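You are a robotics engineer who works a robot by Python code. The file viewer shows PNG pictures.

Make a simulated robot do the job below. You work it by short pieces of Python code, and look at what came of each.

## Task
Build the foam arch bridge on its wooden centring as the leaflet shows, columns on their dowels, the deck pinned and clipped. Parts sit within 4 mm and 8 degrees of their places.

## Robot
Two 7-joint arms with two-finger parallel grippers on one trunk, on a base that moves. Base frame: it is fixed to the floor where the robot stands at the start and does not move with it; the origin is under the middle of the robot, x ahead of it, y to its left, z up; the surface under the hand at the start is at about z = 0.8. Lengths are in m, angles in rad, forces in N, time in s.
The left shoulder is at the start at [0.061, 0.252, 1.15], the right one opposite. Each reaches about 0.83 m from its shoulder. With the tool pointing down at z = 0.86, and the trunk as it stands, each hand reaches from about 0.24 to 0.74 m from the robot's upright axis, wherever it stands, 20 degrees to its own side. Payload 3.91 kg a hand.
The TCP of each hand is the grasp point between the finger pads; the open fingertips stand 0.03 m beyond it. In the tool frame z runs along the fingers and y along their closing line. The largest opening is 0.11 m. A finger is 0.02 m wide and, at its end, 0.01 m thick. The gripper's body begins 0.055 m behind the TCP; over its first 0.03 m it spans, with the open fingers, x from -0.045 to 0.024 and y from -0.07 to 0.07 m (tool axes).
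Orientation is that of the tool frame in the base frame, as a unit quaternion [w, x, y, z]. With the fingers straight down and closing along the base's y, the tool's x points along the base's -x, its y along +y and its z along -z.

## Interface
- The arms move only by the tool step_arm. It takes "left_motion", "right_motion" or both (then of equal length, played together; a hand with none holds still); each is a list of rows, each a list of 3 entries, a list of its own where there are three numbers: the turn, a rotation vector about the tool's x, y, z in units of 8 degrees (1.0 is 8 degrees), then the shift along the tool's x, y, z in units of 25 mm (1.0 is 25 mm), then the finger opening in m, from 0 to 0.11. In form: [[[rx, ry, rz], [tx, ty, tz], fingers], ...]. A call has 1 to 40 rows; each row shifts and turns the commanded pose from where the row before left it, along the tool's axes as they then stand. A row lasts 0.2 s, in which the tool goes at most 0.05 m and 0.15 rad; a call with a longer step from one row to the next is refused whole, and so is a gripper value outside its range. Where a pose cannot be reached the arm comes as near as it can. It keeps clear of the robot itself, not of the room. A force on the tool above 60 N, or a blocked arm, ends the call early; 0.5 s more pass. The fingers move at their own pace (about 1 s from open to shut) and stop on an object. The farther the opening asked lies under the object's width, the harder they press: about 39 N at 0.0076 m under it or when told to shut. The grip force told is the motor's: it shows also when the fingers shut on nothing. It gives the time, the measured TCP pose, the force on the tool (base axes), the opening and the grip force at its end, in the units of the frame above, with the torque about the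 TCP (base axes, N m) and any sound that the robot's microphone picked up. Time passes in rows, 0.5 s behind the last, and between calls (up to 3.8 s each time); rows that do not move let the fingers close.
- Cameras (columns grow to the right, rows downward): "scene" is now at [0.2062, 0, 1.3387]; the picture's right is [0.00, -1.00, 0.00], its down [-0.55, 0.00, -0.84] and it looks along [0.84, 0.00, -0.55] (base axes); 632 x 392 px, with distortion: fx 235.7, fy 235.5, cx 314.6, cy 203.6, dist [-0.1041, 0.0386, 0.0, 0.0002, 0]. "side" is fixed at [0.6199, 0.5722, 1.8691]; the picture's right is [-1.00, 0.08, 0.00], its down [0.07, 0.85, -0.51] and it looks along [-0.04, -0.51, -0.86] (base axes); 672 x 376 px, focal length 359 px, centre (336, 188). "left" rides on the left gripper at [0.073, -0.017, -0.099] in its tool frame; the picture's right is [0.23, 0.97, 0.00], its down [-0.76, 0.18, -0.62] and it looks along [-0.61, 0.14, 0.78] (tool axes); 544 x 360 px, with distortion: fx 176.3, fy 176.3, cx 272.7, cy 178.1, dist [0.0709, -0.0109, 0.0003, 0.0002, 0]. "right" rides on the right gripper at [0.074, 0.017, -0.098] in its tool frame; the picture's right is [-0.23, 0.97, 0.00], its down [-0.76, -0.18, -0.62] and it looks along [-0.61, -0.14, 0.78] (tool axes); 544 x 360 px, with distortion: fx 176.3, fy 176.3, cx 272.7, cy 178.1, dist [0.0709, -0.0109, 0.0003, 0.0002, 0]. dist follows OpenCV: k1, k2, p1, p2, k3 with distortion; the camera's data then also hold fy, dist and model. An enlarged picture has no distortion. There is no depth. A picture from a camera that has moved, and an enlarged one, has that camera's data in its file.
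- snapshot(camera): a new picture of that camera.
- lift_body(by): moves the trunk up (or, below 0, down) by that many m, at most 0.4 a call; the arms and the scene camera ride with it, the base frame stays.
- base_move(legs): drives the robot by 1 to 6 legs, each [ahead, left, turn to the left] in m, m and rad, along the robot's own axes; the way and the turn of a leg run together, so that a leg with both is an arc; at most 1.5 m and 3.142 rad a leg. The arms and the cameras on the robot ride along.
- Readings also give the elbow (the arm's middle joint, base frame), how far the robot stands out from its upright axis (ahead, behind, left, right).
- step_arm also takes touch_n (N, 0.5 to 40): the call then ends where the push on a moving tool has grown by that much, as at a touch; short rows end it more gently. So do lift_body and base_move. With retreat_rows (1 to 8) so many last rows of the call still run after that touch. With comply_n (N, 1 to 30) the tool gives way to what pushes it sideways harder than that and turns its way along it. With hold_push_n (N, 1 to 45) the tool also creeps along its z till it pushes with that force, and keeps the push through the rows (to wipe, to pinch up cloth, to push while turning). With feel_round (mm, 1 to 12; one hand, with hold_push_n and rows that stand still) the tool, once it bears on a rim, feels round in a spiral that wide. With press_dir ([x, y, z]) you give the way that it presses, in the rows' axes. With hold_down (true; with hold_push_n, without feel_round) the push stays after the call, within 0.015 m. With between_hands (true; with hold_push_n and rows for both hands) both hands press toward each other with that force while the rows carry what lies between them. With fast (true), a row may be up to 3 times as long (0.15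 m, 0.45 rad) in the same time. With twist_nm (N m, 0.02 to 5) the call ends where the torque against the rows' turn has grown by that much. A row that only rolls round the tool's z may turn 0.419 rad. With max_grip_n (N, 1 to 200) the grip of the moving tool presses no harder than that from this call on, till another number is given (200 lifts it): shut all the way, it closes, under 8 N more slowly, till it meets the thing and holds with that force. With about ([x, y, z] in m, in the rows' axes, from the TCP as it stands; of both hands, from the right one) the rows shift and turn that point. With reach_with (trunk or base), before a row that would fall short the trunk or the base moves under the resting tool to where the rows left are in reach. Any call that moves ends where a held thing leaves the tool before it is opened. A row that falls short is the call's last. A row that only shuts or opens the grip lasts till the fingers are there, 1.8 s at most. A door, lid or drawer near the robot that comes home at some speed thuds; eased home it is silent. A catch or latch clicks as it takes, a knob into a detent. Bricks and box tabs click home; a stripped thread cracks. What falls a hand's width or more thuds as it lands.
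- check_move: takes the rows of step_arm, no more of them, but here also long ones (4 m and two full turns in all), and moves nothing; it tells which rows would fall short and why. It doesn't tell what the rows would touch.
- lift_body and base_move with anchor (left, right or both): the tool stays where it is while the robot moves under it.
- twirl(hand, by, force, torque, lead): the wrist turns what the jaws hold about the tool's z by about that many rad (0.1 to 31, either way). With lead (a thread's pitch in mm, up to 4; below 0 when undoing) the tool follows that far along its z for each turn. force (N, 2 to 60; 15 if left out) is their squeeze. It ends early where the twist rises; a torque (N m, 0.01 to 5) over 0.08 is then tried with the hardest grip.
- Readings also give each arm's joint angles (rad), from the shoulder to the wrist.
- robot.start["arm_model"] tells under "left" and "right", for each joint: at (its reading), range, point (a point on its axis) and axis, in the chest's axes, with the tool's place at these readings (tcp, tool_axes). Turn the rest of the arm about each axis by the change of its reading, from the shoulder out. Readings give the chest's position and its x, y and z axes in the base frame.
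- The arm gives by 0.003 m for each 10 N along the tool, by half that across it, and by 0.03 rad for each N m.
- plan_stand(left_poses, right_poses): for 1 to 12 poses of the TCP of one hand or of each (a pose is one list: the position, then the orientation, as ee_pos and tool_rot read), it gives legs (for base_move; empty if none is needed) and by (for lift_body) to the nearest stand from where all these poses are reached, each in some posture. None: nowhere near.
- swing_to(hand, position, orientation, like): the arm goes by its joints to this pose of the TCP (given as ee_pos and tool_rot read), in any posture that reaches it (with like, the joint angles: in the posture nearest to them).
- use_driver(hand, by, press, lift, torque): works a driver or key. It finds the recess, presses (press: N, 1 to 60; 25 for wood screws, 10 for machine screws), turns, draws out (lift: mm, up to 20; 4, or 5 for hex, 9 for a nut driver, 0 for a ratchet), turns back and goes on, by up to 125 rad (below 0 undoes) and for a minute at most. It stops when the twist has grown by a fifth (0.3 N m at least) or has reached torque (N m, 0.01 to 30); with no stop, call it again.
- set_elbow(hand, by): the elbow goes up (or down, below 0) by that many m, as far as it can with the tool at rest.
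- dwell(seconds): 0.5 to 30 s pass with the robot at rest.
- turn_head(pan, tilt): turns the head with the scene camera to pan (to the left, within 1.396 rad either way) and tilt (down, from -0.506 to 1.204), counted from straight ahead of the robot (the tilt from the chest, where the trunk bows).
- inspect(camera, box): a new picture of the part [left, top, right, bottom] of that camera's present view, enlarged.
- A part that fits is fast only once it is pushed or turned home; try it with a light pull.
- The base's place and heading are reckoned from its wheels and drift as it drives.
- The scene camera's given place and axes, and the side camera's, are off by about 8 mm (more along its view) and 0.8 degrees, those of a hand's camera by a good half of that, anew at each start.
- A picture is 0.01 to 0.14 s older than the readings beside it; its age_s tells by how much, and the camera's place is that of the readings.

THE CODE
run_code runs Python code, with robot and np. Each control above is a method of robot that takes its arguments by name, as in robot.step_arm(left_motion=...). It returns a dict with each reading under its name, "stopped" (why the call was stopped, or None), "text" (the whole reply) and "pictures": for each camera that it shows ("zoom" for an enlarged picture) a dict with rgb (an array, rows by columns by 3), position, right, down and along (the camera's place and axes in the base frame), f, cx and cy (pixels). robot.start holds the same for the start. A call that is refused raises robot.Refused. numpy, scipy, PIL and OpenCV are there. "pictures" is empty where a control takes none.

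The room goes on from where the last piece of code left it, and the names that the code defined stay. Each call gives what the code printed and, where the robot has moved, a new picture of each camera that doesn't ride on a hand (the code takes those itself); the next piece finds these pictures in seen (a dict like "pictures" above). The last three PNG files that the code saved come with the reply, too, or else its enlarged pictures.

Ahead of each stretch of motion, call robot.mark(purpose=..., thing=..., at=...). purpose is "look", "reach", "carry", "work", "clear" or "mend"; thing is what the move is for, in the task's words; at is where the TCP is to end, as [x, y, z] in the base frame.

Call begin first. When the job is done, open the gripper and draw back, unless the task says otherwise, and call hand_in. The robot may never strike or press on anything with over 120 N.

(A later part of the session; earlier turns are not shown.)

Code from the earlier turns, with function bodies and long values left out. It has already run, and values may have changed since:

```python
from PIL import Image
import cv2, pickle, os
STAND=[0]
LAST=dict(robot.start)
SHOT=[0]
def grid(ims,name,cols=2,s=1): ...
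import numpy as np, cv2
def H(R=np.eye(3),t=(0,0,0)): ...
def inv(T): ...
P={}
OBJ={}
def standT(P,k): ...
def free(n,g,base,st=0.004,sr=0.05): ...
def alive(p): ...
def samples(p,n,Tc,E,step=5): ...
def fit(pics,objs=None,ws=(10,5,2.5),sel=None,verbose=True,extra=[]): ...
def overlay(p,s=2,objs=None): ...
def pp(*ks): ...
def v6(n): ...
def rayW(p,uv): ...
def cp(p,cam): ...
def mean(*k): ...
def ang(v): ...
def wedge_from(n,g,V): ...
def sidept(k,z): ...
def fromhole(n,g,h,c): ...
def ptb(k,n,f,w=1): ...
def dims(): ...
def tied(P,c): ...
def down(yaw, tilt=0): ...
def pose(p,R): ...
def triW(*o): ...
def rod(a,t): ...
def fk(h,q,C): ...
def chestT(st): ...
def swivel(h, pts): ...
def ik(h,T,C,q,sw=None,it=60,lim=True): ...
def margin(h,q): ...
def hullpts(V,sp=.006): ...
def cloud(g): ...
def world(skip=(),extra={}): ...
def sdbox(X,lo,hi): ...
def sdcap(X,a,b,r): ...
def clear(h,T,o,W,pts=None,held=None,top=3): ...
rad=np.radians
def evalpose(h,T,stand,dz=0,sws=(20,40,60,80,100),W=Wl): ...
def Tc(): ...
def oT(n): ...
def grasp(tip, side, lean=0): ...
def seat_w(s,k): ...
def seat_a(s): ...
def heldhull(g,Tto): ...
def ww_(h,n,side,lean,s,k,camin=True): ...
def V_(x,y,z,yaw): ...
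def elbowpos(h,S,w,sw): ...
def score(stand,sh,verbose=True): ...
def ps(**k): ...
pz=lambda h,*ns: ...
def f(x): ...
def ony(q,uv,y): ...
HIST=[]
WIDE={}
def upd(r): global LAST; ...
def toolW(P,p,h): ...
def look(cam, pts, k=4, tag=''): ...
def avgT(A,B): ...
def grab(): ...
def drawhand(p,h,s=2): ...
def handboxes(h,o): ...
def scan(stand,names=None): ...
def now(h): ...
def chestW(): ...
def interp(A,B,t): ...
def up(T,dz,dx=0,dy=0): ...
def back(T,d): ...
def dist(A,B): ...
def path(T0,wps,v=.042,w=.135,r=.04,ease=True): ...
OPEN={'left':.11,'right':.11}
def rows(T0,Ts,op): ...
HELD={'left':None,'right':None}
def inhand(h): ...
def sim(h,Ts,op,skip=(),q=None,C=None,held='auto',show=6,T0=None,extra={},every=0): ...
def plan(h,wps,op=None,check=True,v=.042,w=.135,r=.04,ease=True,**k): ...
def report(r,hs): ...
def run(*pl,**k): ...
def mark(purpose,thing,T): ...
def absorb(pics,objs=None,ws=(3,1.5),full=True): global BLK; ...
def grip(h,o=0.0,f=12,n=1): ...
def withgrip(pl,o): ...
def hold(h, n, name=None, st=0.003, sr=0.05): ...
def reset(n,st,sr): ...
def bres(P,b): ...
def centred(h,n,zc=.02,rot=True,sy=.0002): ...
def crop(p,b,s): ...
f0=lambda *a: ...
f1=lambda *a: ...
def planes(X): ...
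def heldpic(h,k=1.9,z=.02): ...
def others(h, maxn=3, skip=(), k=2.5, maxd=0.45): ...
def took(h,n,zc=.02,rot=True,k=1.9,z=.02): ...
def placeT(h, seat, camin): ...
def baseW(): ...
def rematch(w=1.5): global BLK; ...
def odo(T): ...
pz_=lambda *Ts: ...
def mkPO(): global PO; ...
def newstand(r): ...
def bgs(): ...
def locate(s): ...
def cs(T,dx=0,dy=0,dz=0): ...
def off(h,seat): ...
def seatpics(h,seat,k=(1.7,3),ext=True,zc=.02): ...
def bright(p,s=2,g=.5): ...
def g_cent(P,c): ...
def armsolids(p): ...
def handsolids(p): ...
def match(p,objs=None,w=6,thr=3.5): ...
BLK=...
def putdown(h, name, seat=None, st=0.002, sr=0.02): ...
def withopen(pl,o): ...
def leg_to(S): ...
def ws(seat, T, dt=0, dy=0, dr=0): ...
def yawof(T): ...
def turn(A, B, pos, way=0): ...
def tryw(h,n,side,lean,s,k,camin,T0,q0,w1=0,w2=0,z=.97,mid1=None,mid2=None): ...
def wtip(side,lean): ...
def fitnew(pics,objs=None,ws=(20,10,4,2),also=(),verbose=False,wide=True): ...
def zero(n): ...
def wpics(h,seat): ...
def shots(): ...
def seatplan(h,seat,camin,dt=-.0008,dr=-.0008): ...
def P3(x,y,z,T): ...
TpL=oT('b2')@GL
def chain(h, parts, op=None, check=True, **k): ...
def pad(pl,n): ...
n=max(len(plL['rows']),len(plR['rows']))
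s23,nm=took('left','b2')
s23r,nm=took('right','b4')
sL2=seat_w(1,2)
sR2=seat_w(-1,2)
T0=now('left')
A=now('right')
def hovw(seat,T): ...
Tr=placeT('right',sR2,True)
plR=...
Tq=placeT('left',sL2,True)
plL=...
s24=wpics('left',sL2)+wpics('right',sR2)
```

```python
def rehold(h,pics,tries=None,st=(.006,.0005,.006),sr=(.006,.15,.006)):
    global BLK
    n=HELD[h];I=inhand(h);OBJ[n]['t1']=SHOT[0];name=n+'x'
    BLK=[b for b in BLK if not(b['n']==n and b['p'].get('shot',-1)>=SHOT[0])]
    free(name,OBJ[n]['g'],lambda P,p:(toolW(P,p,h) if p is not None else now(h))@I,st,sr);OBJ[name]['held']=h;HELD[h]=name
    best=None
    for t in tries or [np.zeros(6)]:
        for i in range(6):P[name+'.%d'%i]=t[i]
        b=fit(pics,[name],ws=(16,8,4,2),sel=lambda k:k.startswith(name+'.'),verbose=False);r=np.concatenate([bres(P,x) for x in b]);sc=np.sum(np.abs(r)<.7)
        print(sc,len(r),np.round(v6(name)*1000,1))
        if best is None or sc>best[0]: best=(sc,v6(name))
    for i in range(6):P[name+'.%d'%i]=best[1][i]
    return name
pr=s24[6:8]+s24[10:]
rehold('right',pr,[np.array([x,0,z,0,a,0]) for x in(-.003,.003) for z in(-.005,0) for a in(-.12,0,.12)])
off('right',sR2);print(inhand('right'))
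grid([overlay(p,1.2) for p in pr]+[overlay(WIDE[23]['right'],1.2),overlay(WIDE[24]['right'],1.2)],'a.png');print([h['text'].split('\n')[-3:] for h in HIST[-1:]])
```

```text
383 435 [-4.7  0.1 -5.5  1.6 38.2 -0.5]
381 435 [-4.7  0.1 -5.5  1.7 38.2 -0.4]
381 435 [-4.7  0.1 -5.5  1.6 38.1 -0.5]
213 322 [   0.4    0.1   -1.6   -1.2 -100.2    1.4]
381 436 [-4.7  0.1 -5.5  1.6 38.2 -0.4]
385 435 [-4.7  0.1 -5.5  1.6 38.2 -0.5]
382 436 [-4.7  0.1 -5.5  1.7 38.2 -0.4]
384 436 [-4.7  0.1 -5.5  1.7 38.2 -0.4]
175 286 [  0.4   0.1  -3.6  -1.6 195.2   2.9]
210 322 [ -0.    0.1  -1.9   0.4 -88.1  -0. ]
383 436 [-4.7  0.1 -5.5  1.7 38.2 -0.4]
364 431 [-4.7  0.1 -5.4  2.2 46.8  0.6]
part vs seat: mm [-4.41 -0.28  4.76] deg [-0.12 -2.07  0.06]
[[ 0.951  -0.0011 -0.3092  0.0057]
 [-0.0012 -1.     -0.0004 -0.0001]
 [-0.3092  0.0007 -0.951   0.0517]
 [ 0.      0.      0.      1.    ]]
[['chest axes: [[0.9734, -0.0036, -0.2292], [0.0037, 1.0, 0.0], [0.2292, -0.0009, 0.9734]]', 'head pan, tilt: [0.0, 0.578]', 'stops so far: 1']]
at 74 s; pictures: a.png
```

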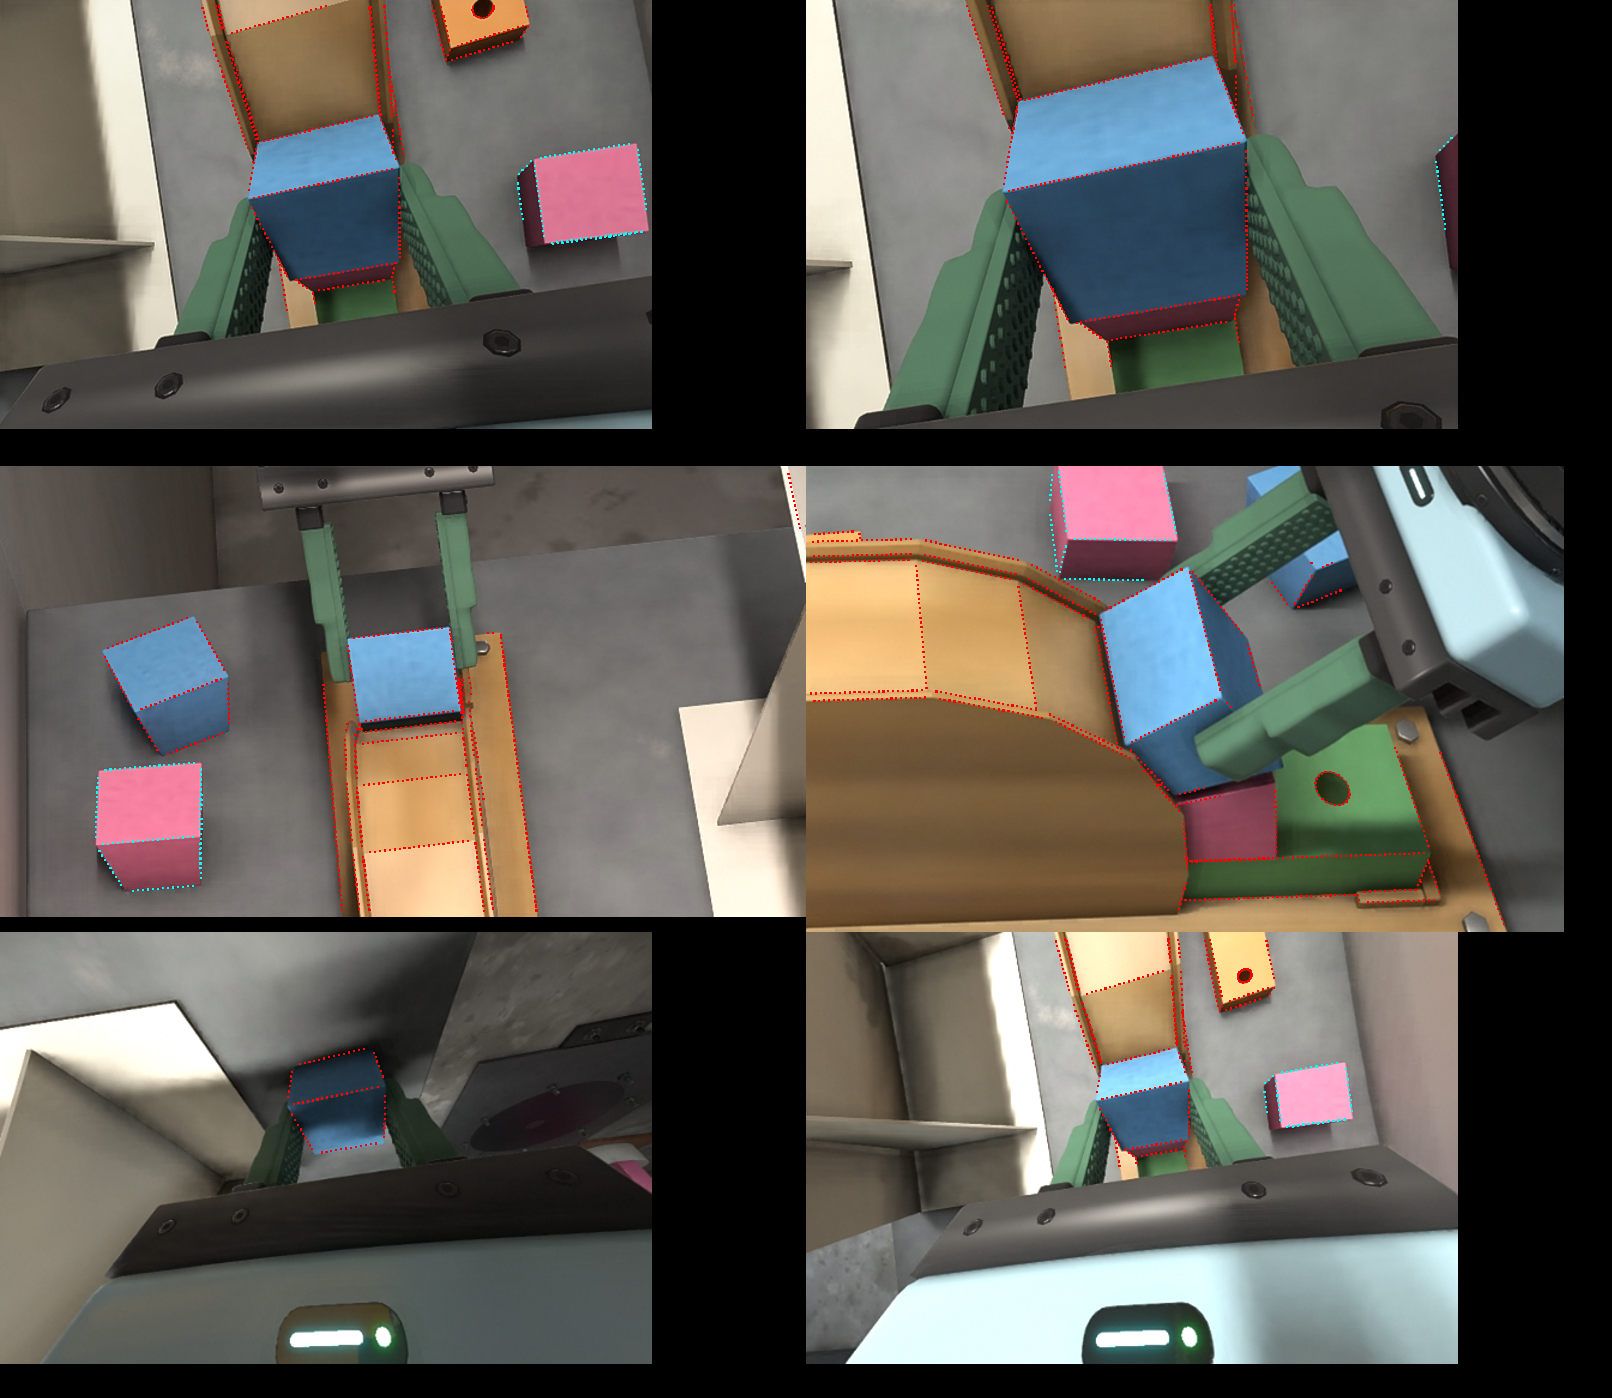

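```python
absorb(s24,ws=(1.5,));off('left',sL2);off('right',sR2)
sL2=seat_w(1,2);sR2=seat_w(-1,2)
plL=seatplan('left',sL2,True)
T=placeT('right',sR2,True);plR=plan('right',[ws(sR2,T,.0028,0,.003),ws(sR2,T,.0012,0,.0003),ws(sR2,T,-.0008,0,-.0008)],v=.0015,w=.02,r=.001,ease=False,check=False)
print(len(plL['rows']),len(plR['rows']))
r=run(plL,plR,touch_n=15,max_grip_n=20)
s25=wpics('left',sL2)+wpics('right',sR2);fitnew(s25,ws=(10,5,2,1.5),also=(HELD['left'],HELD['right']));off('left',sL2);off('right',sR2)
grid([overlay(p,1.1) for p in s25[1:2]+s25[4:6]+s25[7:8]+s25[10:]],'a.png')
```

```text
n 83435 par 467 med 0.163 <1px 0.972
part vs seat: mm [-13.34   1.24   9.89] deg [ 0.14 -0.29 -0.31]
part vs seat: mm [-4.58 -0.26  4.66] deg [-0.16 -1.92 -0.03]
7 7
left t 75.8 at [ 0.6987 -0.0649  0.9223] F [-0.4, 3.7, 4.9] M [-0.01, 0.08, -0.08] open 0.0493 grip 18.9 q [ 1.34  0.88 -1.61  1.63  2.5  -0.64  1.58] sw 85
right t 75.8 at [ 0.7133 -0.3435  0.9365] F [-0.3, -3.1, 3.0] M [0.11, -0.04, -0.03] open 0.0492 grip 18.6 q [ 1.53  0.81 -1.67  1.64 -1.12  0.84 -1.1 ] sw 86
["left joints allow a turn about the tool's z of: [4.887, -1.571]", "right joints allow a turn about the tool's z of: [4.712, -1.92]", 'stops so far: 1']
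   off aim (tool mm, deg) [-1.5  0.3 -3.1] [0.26 0.24 0.01]
   off aim (tool mm, deg) [ 0.5 -0.2 -2.5] [ 0.02 -0.08 -0.14]
fit 6296 med 0.17 {'leaf': (11, 0.7), 'b1': (122, 0.17), 'aL': (89, 0.26), 'R1': (133, 0.2), 'b4hx': (633, 0.14), 'L1': (132, 0.15), 'cent': (2986, 0.24), 'aR': (118, 0.2), 'p1': (481, 0.2), 'b2h': (584, 0.18), 'd1': (1007, 0.08)}
part vs seat: mm [-0.31  0.34  0.41] deg [-0.14  0.36  0.04]
part vs seat: mm [-1.52 -0.49  0.43] deg [-0.03 -0.08  0.22]
at 76 s; pictures: scene, side, a.png
```

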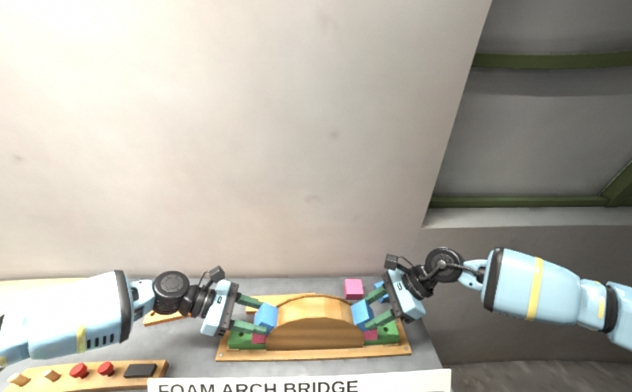

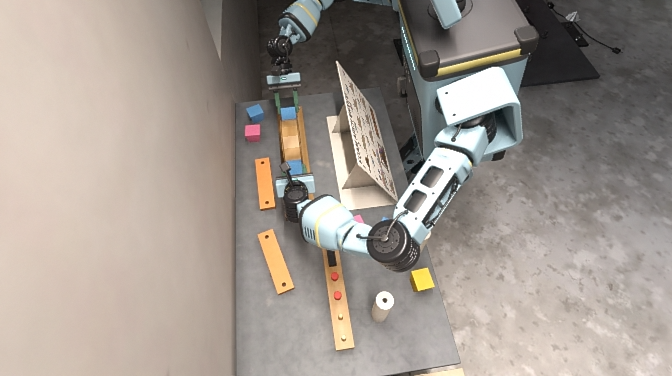

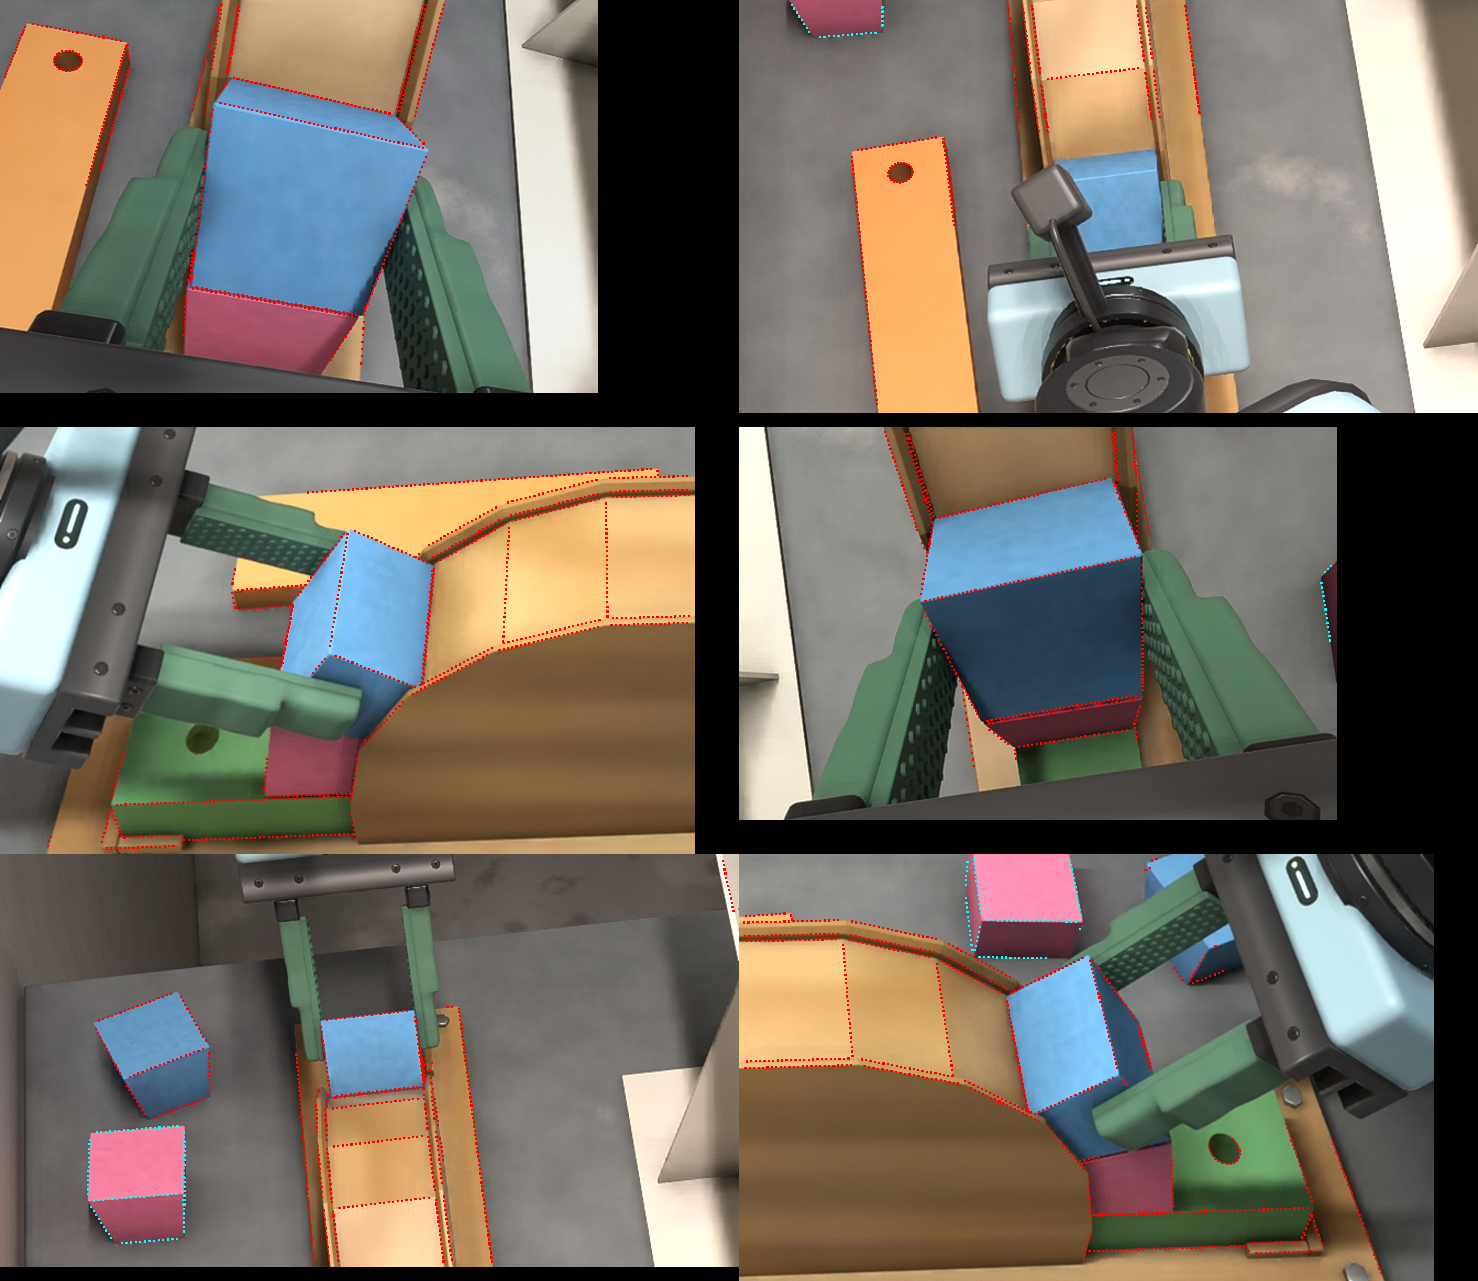

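```python
putdown('left','L2',sL2);putdown('right','R2',sR2)
T0=now('left');A=now('right')
GL=grasp(wtip(1,-14),1,-14);TpL=oT('p3')@GL;GR=grasp(wtip(-1,-21),-1,-21);TpR=oT('p1')@GR;print(TpL[:3,3],yawof(TpL),TpR[:3,3],yawof(TpR))
plL=chain('left',[([back(T0,.06),H(down(rad(225),rad(-25)),[.63,.085,.96]),up(TpL,.05,.012,.006)],.034,[.02,.05]),([TpL],.022,.01)],op=.068,skip=('p3',),held=None,show=8)
plR=chain('right',[([back(A,.06),H(down(rad(50),rad(-25)),[.79,-.385,.99]),up(TpR,.052,-.012)],.034,[.02,.04]),([TpR],.022,.01)],op=.066,skip=('p1',),held=None,show=8)
```

```text
[0.5268 0.0933 0.8464] -163.21179548633776 [ 0.8466 -0.324   0.8463] 0.40769627739029446
left 19 rows; ik err 0.0000, limit margin 0.34 (J5 row 1), max dq 0.11, swivel [84, 82, 81, 80, 78, 76, 74] 74 q [ 1.54  1.11 -1.97  2.09  1.38 -1.16  1.3 ]
    tip/L2 9@0, tip/table 12@18, tip/L1 17@0, tip/cent 19@0, cam/leaf 19@12, tip/leaf 27@18, wrist/leaf 49@16, tip/b3 49@17
    every row is in reach
right 20 rows; ik err 0.0000, limit margin 0.61 (J3 row 19), max dq 0.19, swivel [85, 83, 79, 75, 73, 73, 73] 73 q [ 1.61  0.28 -1.96  1.15 -1.93  0.89  1.09]
    tip/R2 8@0, tip/table 12@19, tip/b1 17@17, cam/wall 20@19, tip/cent 21@0, tip/R1 22@0, back/R2 24@13, flange/R2 25@19
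    every row is in reach
at 76 s; pictures: scene, side
```

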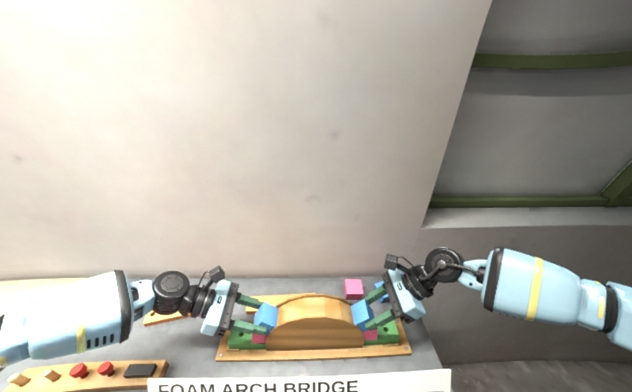

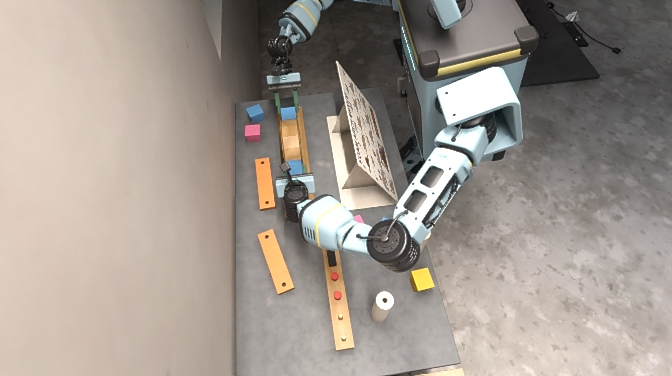

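```python
AIM={}
def rebase(pl,T):
    # the commanded pose stands at T (a little inside the seat), not at the measured pose
    pl=dict(pl);ops=[r_[2] for r_ in pl['rows']];pl['rows']=rows(T,pl['Ts'],ops);return pl
def aimof(h,k=.6):
    # where the arm would stand without the contact force
    T=now(h);F=standT(P,STAND[0])[:3,:3]@np.array(LAST[h+'_ft_force']);f=T[:3,:3].T@F
    return T@H(t=-f*np.array([.00025,.00025,.0005]))
print(inv(now('left'))@aimof('left'))
plL=rebase(plL,aimof('left'));plR=rebase(plR,aimof('right'));n=max(len(plL['rows']),len(plR['rows']))
mark('reach','pink arch wedges',TpL)
r=run(withopen(withgrip(pad(plL,n),0.0),.068),withopen(withgrip(pad(plR,n),0.0),.066),max_grip_n=20)
s26,nm=took('left','p3');BLK.append(centred('left',nm));Image.open('a.png').save('b.png')
s26r,nm=took('right','p1');BLK.append(centred('right',nm))
s=look('scene',['L2','R2'],6)+look('side',['L2','R2'],6);fitnew(s,ws=(8,4,2),also=('L2','R2'));print(v6('L2')*1000,v6('R2')*1000);grid([overlay(p,1) for p in s],'c.png')
```

```text
[[ 1.      0.     -0.     -0.0007]
 [ 0.      1.      0.     -0.    ]
 [-0.      0.      1.      0.0028]
 [ 0.      0.      0.      1.    ]]
left t 82.6 at [0.5268 0.0977 0.8443] F [0.1, -0.1, -0.5] M [0.01, -0.02, -0.01] open 0.0493 grip 18.1 q [ 1.52  1.13 -1.94  2.09  1.37 -1.17  1.28] sw 75
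right t 82.6 at [ 0.8459 -0.3267  0.8459] F [0.7, -1.0, 0.1] M [-0.01, 0.01, 0.02] open 0.0493 grip 18.7 q [ 1.6   0.29 -1.94  1.15 -1.93  0.9   1.08] sw 75
["left joints allow a turn about the tool's z of: [4.189, -1.745]", "right joints allow a turn about the tool's z of: [2.094, -4.014]", 'stops so far: 1']
   off aim (tool mm, deg) [-1.8  4.2  1.7] [-0.22  0.03 -0.04]
   off aim (tool mm, deg) [-0.9  2.6  0.1] [ 0.31 -0.39  0.01]
fit 495 med 0.22 {'b3': (191, 0.23), 'c2': (208, 0.19), 'rack': (82, 0.27), 'w2': (14, 0.57)}
fit 633 med 0.20 {'c2': (208, 0.19), 'p3h': (138, 0.14), 'b3': (191, 0.22), 'rack': (82, 0.26), 'w2': (14, 0.62)}
moved by grip [ 0.3 -4.3  0.   0.5  0.7  4.7] centre in tool [ 0.5 -0.1 23.2] shot [ 0.9  0.2 -0.3  1.  -0.7  0.7]
fit 1025 med 0.19 {'b1': (299, 0.21), 'rack': (10, 0.32), 'aL': (50, 0.1), 'L1': (27, 0.29), 'cent': (157, 0.32), 'd1': (482, 0.15)}
fit 1155 med 0.20 {'b1': (299, 0.21), 'rack': (10, 0.32), 'aL': (50, 0.11), 'L1': (27, 0.29), 'cent': (157, 0.33), 'p1h': (130, 0.22), 'd1': (482, 0.14)}
moved by grip [ 0.   2.6 -0.1  0.2  0.  10.5] centre in tool [-1.2  0.  24.1] shot [ 1.   0.1  1.  -1.3  0.1 -1.2]
fit 3199 med 0.18 {'leaf': (9, 0.68), 'b1': (12, 0.31), 'aL': (146, 0.23), 'R1': (73, 0.4), 'L1': (117, 0.27), 'cent': (1810, 0.18), 'p1h': (90, 0.13), 'aR': (153, 0.17), 'L2': (241, 0.28), 'd2': (40, 0.23), 'R2': (194, 0.16), 'd1': (314, 0.07)}
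[ 0.5922  0.3202  0.3464 -4.2997 -9.2414 -6.9781] [ 0.5688 -0.2322  0.4608 -3.3069  2.4906  9.3937]
at 83 s; pictures: scene, side, b.png, a.png, c.png
```

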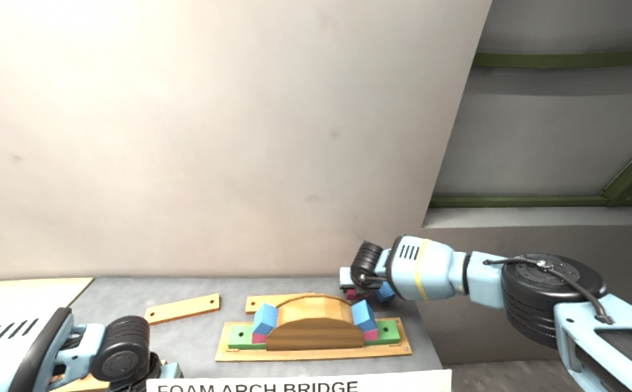

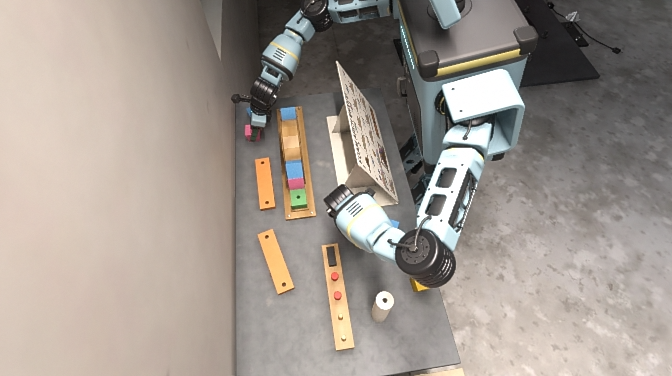

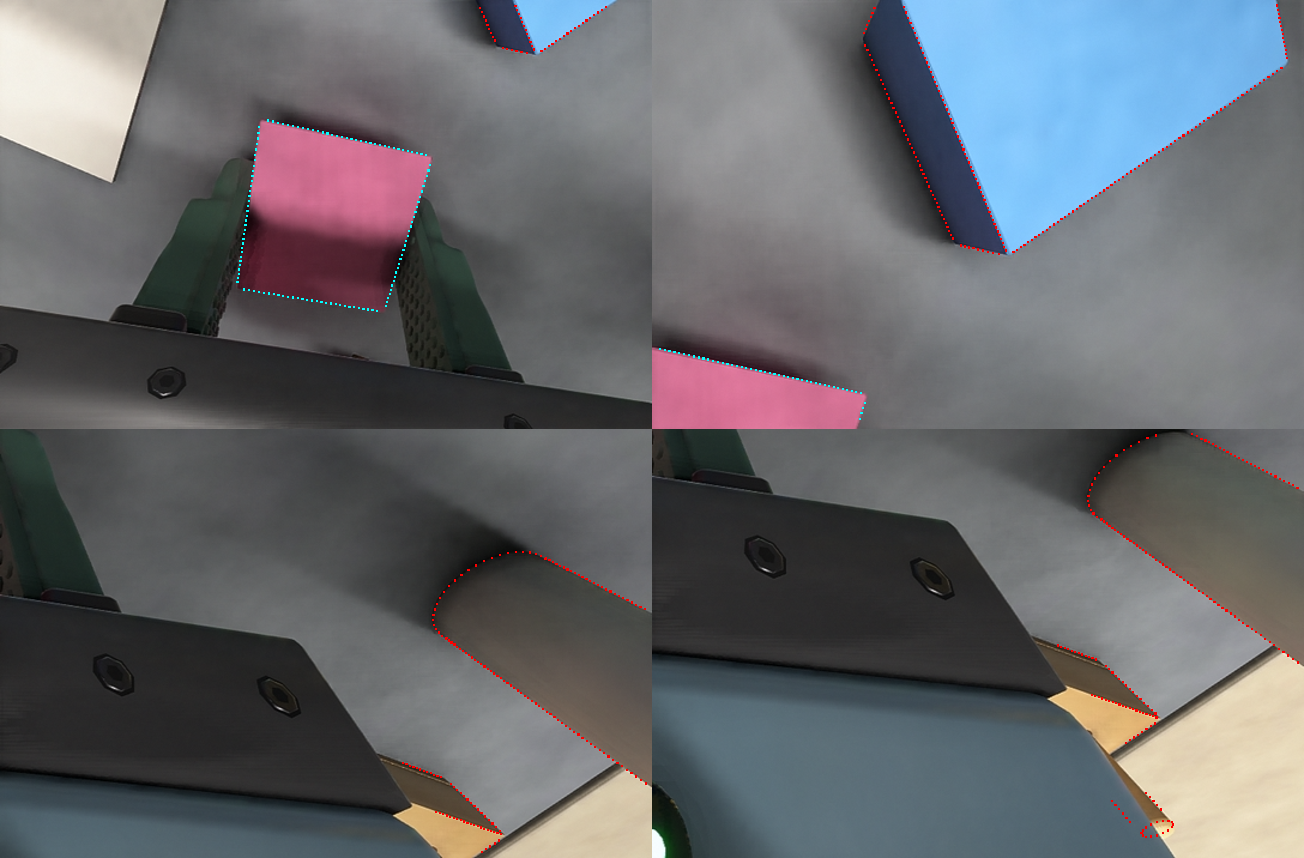

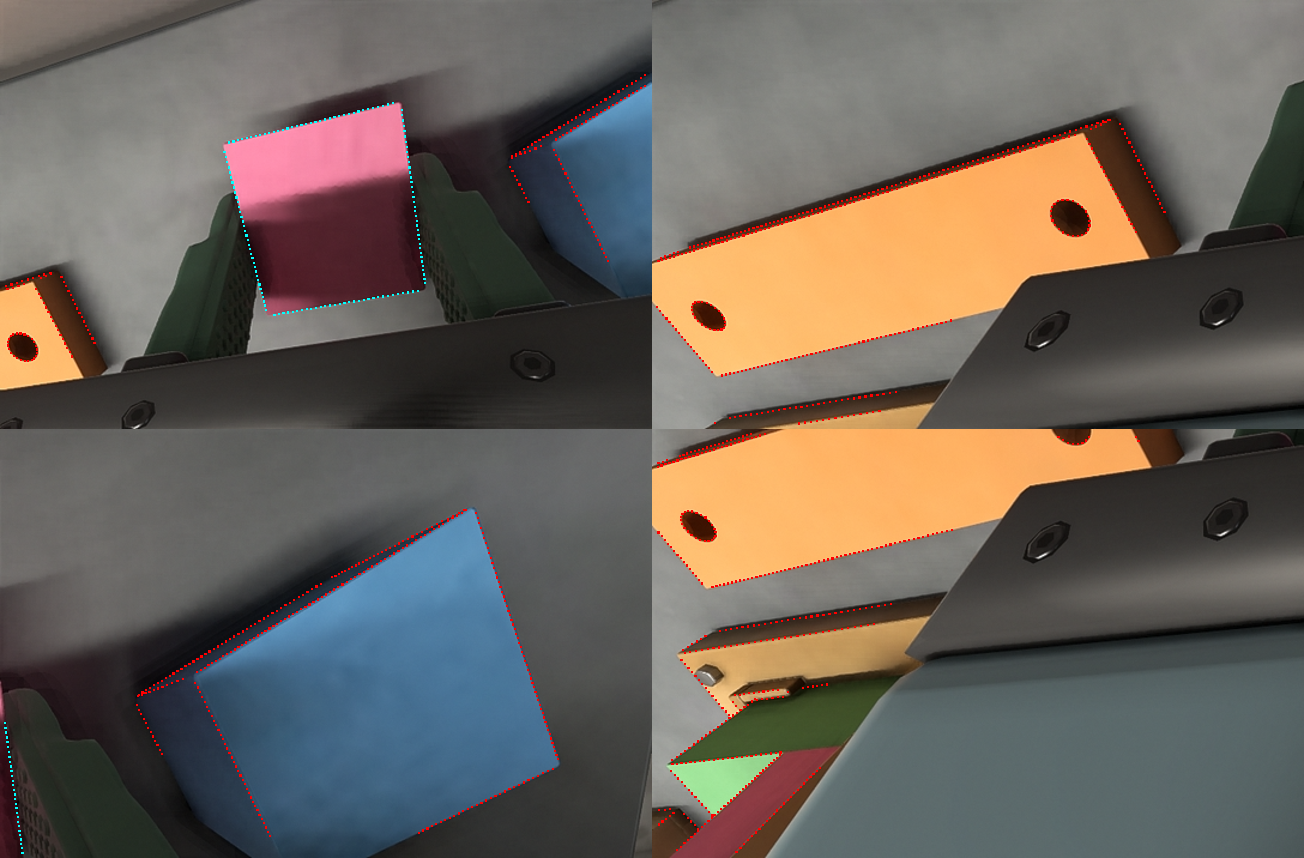

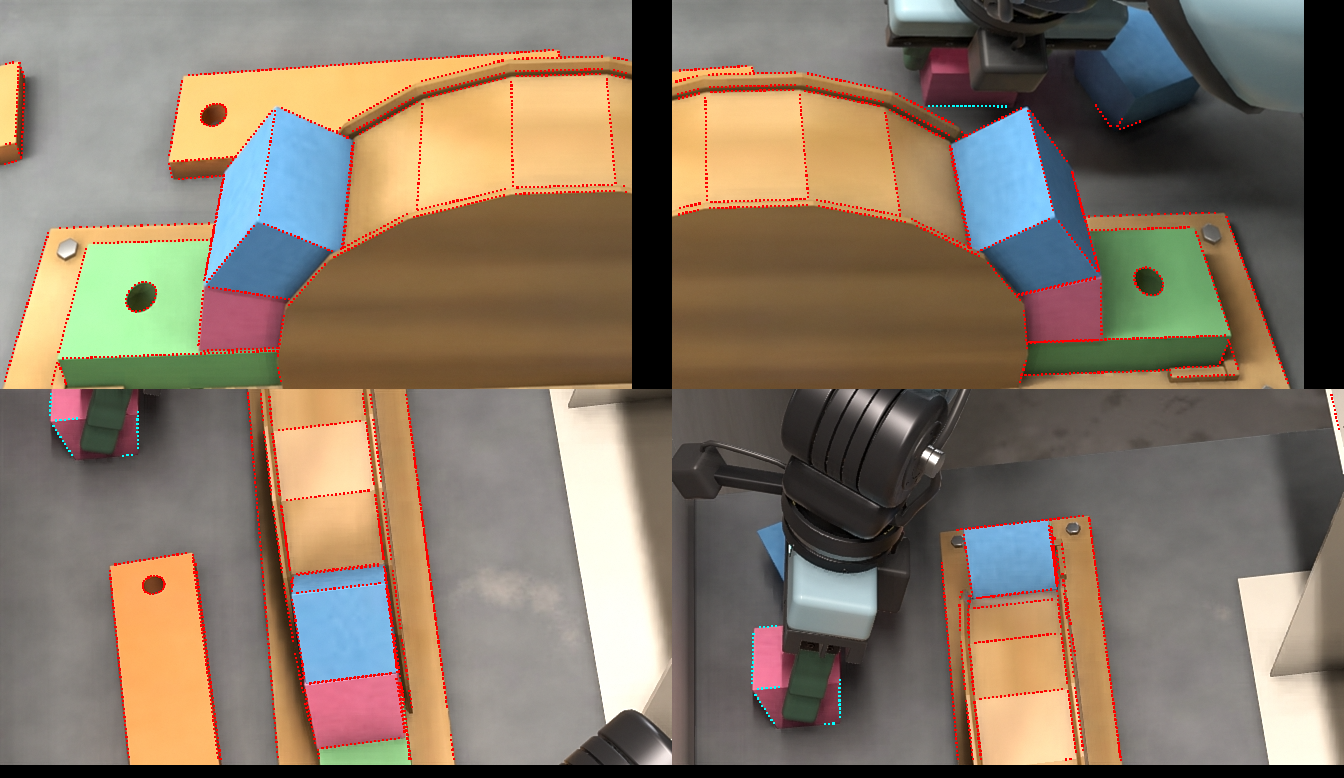

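```python
sL3=seat_w(1,3);sR3=seat_w(-1,3);T0=now('left');A=now('right')
Tq=placeT('left',sL3,False);Tr=placeT('right',sR3,True)
plL=plan('left',[up(T0,.055,.012,.012),H(down(rad(150),rad(0)),[.63,.05,.97]),ws(sL3,Tq,.02,0,.06),hovw(sL3,Tq)],r=[.025,.05,.03],v=.032,show=8)
plR=plan('right',[up(A,.06,-.01),H(down(rad(35),rad(-30)),[.81,-.345,1.0]),ws(sR3,Tr,.02,0,.06),hovw(sR3,Tr)],r=[.025,.04,.03],v=.03,show=8)
```

```text
left 19 rows; ik err 0.0000, limit margin 0.36 (J4 row 2), max dq 0.15, swivel [75, 80, 82, 83, 85, 88, 88] 88 q [ 1.67  0.68 -1.64  1.8   1.62 -1.03 -0.45]
    held/table 7@0, held/cent 7@18, held/L2 13@18, tip/table 18@0, tip/cent 18@18, cam/leaf 24@0, tip/L2 24@18, held/b3 34@0
    every row is in reach
right 18 rows; ik err 0.0000, limit margin 0.63 (J3 row 0), max dq 0.25, swivel [74, 75, 76, 80, 87, 93] 93 q [ 1.36  0.82 -1.44  1.62 -0.85  0.83 -1.32]
    held/table 7@0, held/cent 7@17, held/R2 13@17, tip/table 18@0, tip/cent 18@17, cam/wall 20@0, fin/R2 22@17, tip/b1 23@0
    every row is in reach
at 83 s; pictures: scene, side
```

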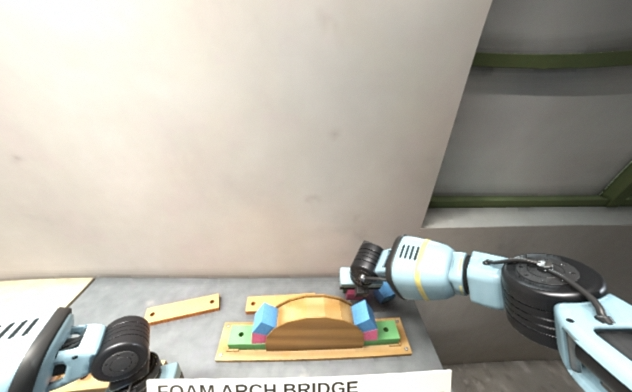

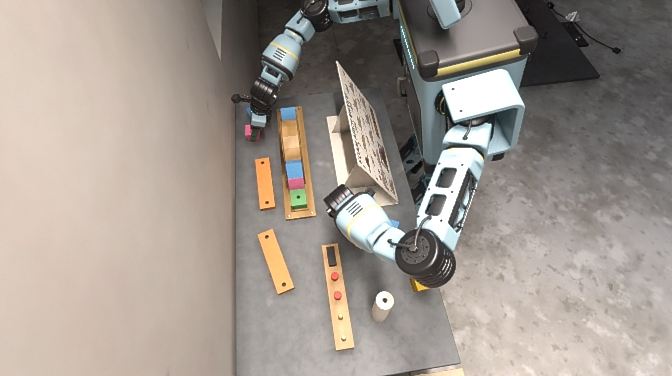

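```python
mark('carry','pink arch wedges',Tq);r=run(plL,plR)
s27=wpics('left',sL3)+wpics('right',sR3);fitnew(s27,ws=(10,5,2,1.5));off('left',sL3);off('right',sR3)
grid([overlay(p,1.1) for p in s27[:1]+s27[4:7]+s27[10:]],'a.png')
```

```text
left t 86.8 at [ 0.7023 -0.1109  0.9832] F [-0.1, 0.4, 0.0] M [-0.01, -0.03, -0.02] open 0.0493 grip 17.5 q [ 1.68  0.68 -1.66  1.8   1.63 -1.01 -0.45] sw 88
right t 86.8 at [ 0.712  -0.3112  0.9748] F [0.3, -0.7, -0.2] M [-0.04, -0.01, 0.0] open 0.0494 grip 18.6 q [ 1.37  0.82 -1.46  1.62 -0.85  0.82 -1.32] sw 93
["left joints allow a turn about the tool's z of: [2.443, -3.491]", "right joints allow a turn about the tool's z of: [5.236, -1.745]", 'stops so far: 1']
   off aim (tool mm, deg) [-0.7  0.9  0.9] [-0.23 -0.08 -0.37]
   off aim (tool mm, deg) [0.  0.2 1.4] [-0.06 -0.35 -0.05]
fit 5713 med 0.15 {'c2': (11, 0.21), 'leaf': (10, 0.73), 'b1': (79, 0.16), 'p3h': (588, 0.44), 'b3': (51, 0.25), 'key': (26, 0.24), 'rack': (8, 0.02), 'aL': (68, 0.24), 'R1': (47, 0.44), 'L1': (77, 0.35), 'cent': (1836, 0.15), 'p1h': (592, 0.35), 'aR': (106, 0.25), 'L2': (524, 0.38), 'd2': (134, 0.09), 'R2': (58, 0.22), 'd1': (1482, 0.07), 'c1': (16, 0.16)}
part vs seat: mm [-12.08  -0.64  11.03] deg [-0.3   0.07  0.27]
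part vs seat: mm [-12.28  -0.57  11.28] deg [ 0.03 -0.3   0.03]
at 87 s; pictures: scene, side, a.png
```

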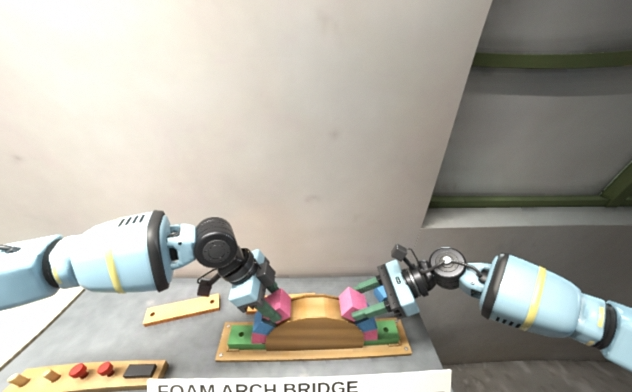

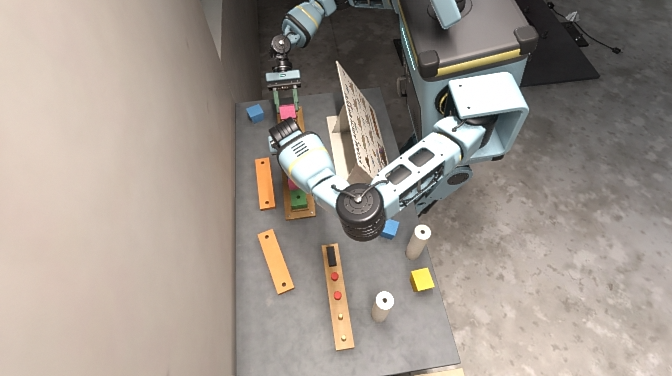

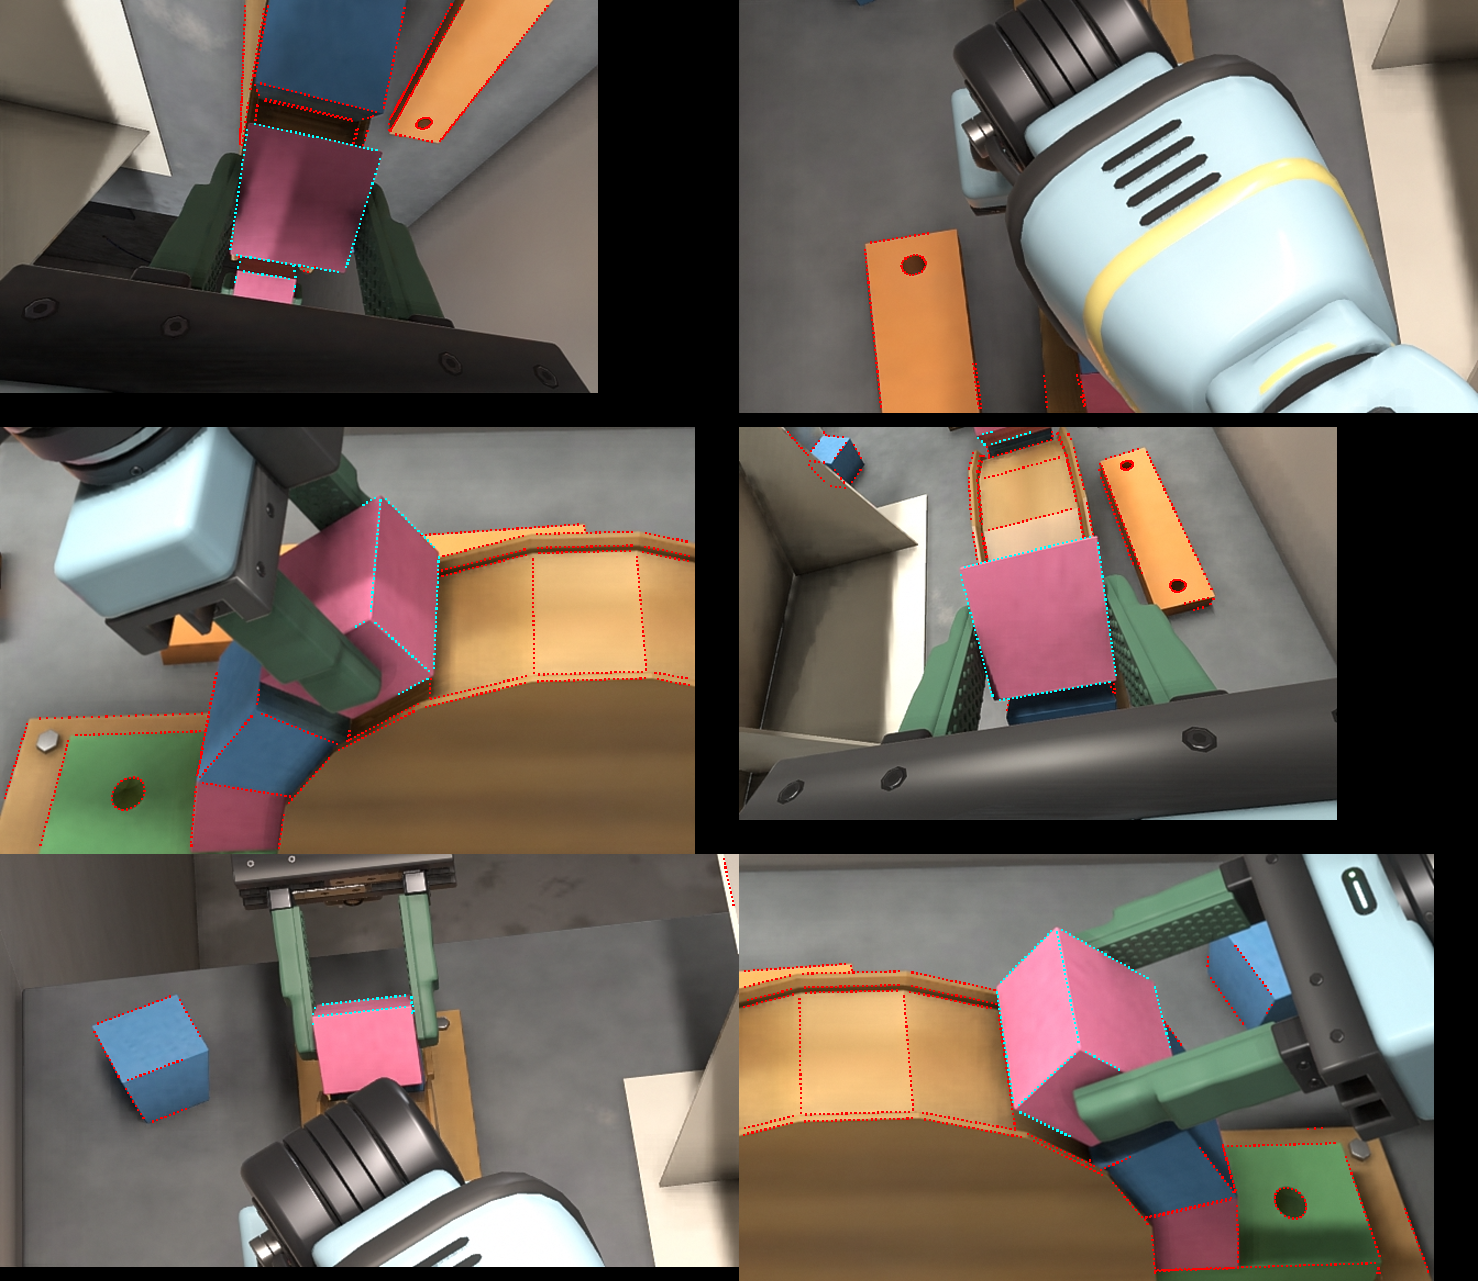

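```python
absorb(s26+s26r+s27,ws=(1.5,));off('left',sL3);off('right',sR3)
def seatplan(h,seat,camin,dt=-.0018,dr=-.0002):
    T=placeT(h,seat,camin);return plan(h,[ws(seat,T,.004,0,.0065),ws(seat,T,.0005,0,.0012),ws(seat,T,dt,0,dr)],v=.003,r=.001,ease=False,check=False)
sL3=seat_w(1,3);sR3=seat_w(-1,3)
r=run(seatplan('left',sL3,False),seatplan('right',sR3,True),touch_n=15)
s28=wpics('left',sL3)+wpics('right',sR3);fitnew(s28,ws=(10,5,2,1.5),also=(HELD['left'],HELD['right'],'L2','R2'));off('left',sL3);off('right',sR3);print(v6('L2')*1000,v6('R2')*1000)
grid([overlay(p,1.1) for p in s28[1:2]+s28[4:6]+s28[7:8]+s28[10:]],'a.png')
```

```text
n 90854 par 521 med 0.16 <1px 0.971
part vs seat: mm [-12.26  -0.63  11.13] deg [-0.38  0.17  0.25]
part vs seat: mm [-12.32  -0.66  11.23] deg [-0.04 -0.23 -0.2 ]
left t 88.6 at [ 0.702  -0.1082  0.9671] F [-0.7, -0.8, 2.1] M [-0.01, 0.04, -0.03] open 0.0493 grip 18.0 q [ 1.66  0.68 -1.67  1.78  1.61 -1.   -0.47] sw 87
right t 88.6 at [ 0.7112 -0.3156  0.9583] F [0.7, 1.0, 3.4] M [-0.02, 0.0, 0.01] open 0.0494 grip 19.1 q [ 1.32  0.81 -1.44  1.59 -0.83  0.82 -1.37] sw 94
["left joints allow a turn about the tool's z of: [2.443, -3.491]", "right joints allow a turn about the tool's z of: [5.236, -1.745]", 'stops so far: 1']
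   off aim (tool mm, deg) [ 0.4  0.7 -1.7] [-0.07  0.14  0.2 ]
   off aim (tool mm, deg) [-0.5 -0.9 -2.3] [-0.12  0.3  -0.03]
fit 5577 med 0.13 {'leaf': (10, 0.64), 'b1': (88, 0.1), 'p3h': (533, 0.18), 'b3': (44, 0.3), 'key': (20, 0.55), 'rack': (14, 0.17), 'aL': (67, 0.1), 'R1': (43, 0.36), 'L1': (98, 0.51), 'cent': (1781, 0.18), 'p1h': (534, 0.25), 'aR': (74, 0.42), 'L2': (452, 0.09), 'd2': (124, 0.14), 'R2': (130, 0.12), 'd1': (1558, 0.08), 'c1': (7, 0.3)}
part vs seat: mm [ 0.88 -0.53  1.07] deg [-0.05 -0.66  0.01]
part vs seat: mm [ 1.2  -0.54  0.71] deg [0.23 0.52 0.  ]
[ -0.3736   0.4938   1.5073 -12.3914  -2.804   -3.1756] [-0.2794 -0.77    0.8237 -4.5152 11.1929 -6.7218]
at 89 s; pictures: scene, side, a.png
```

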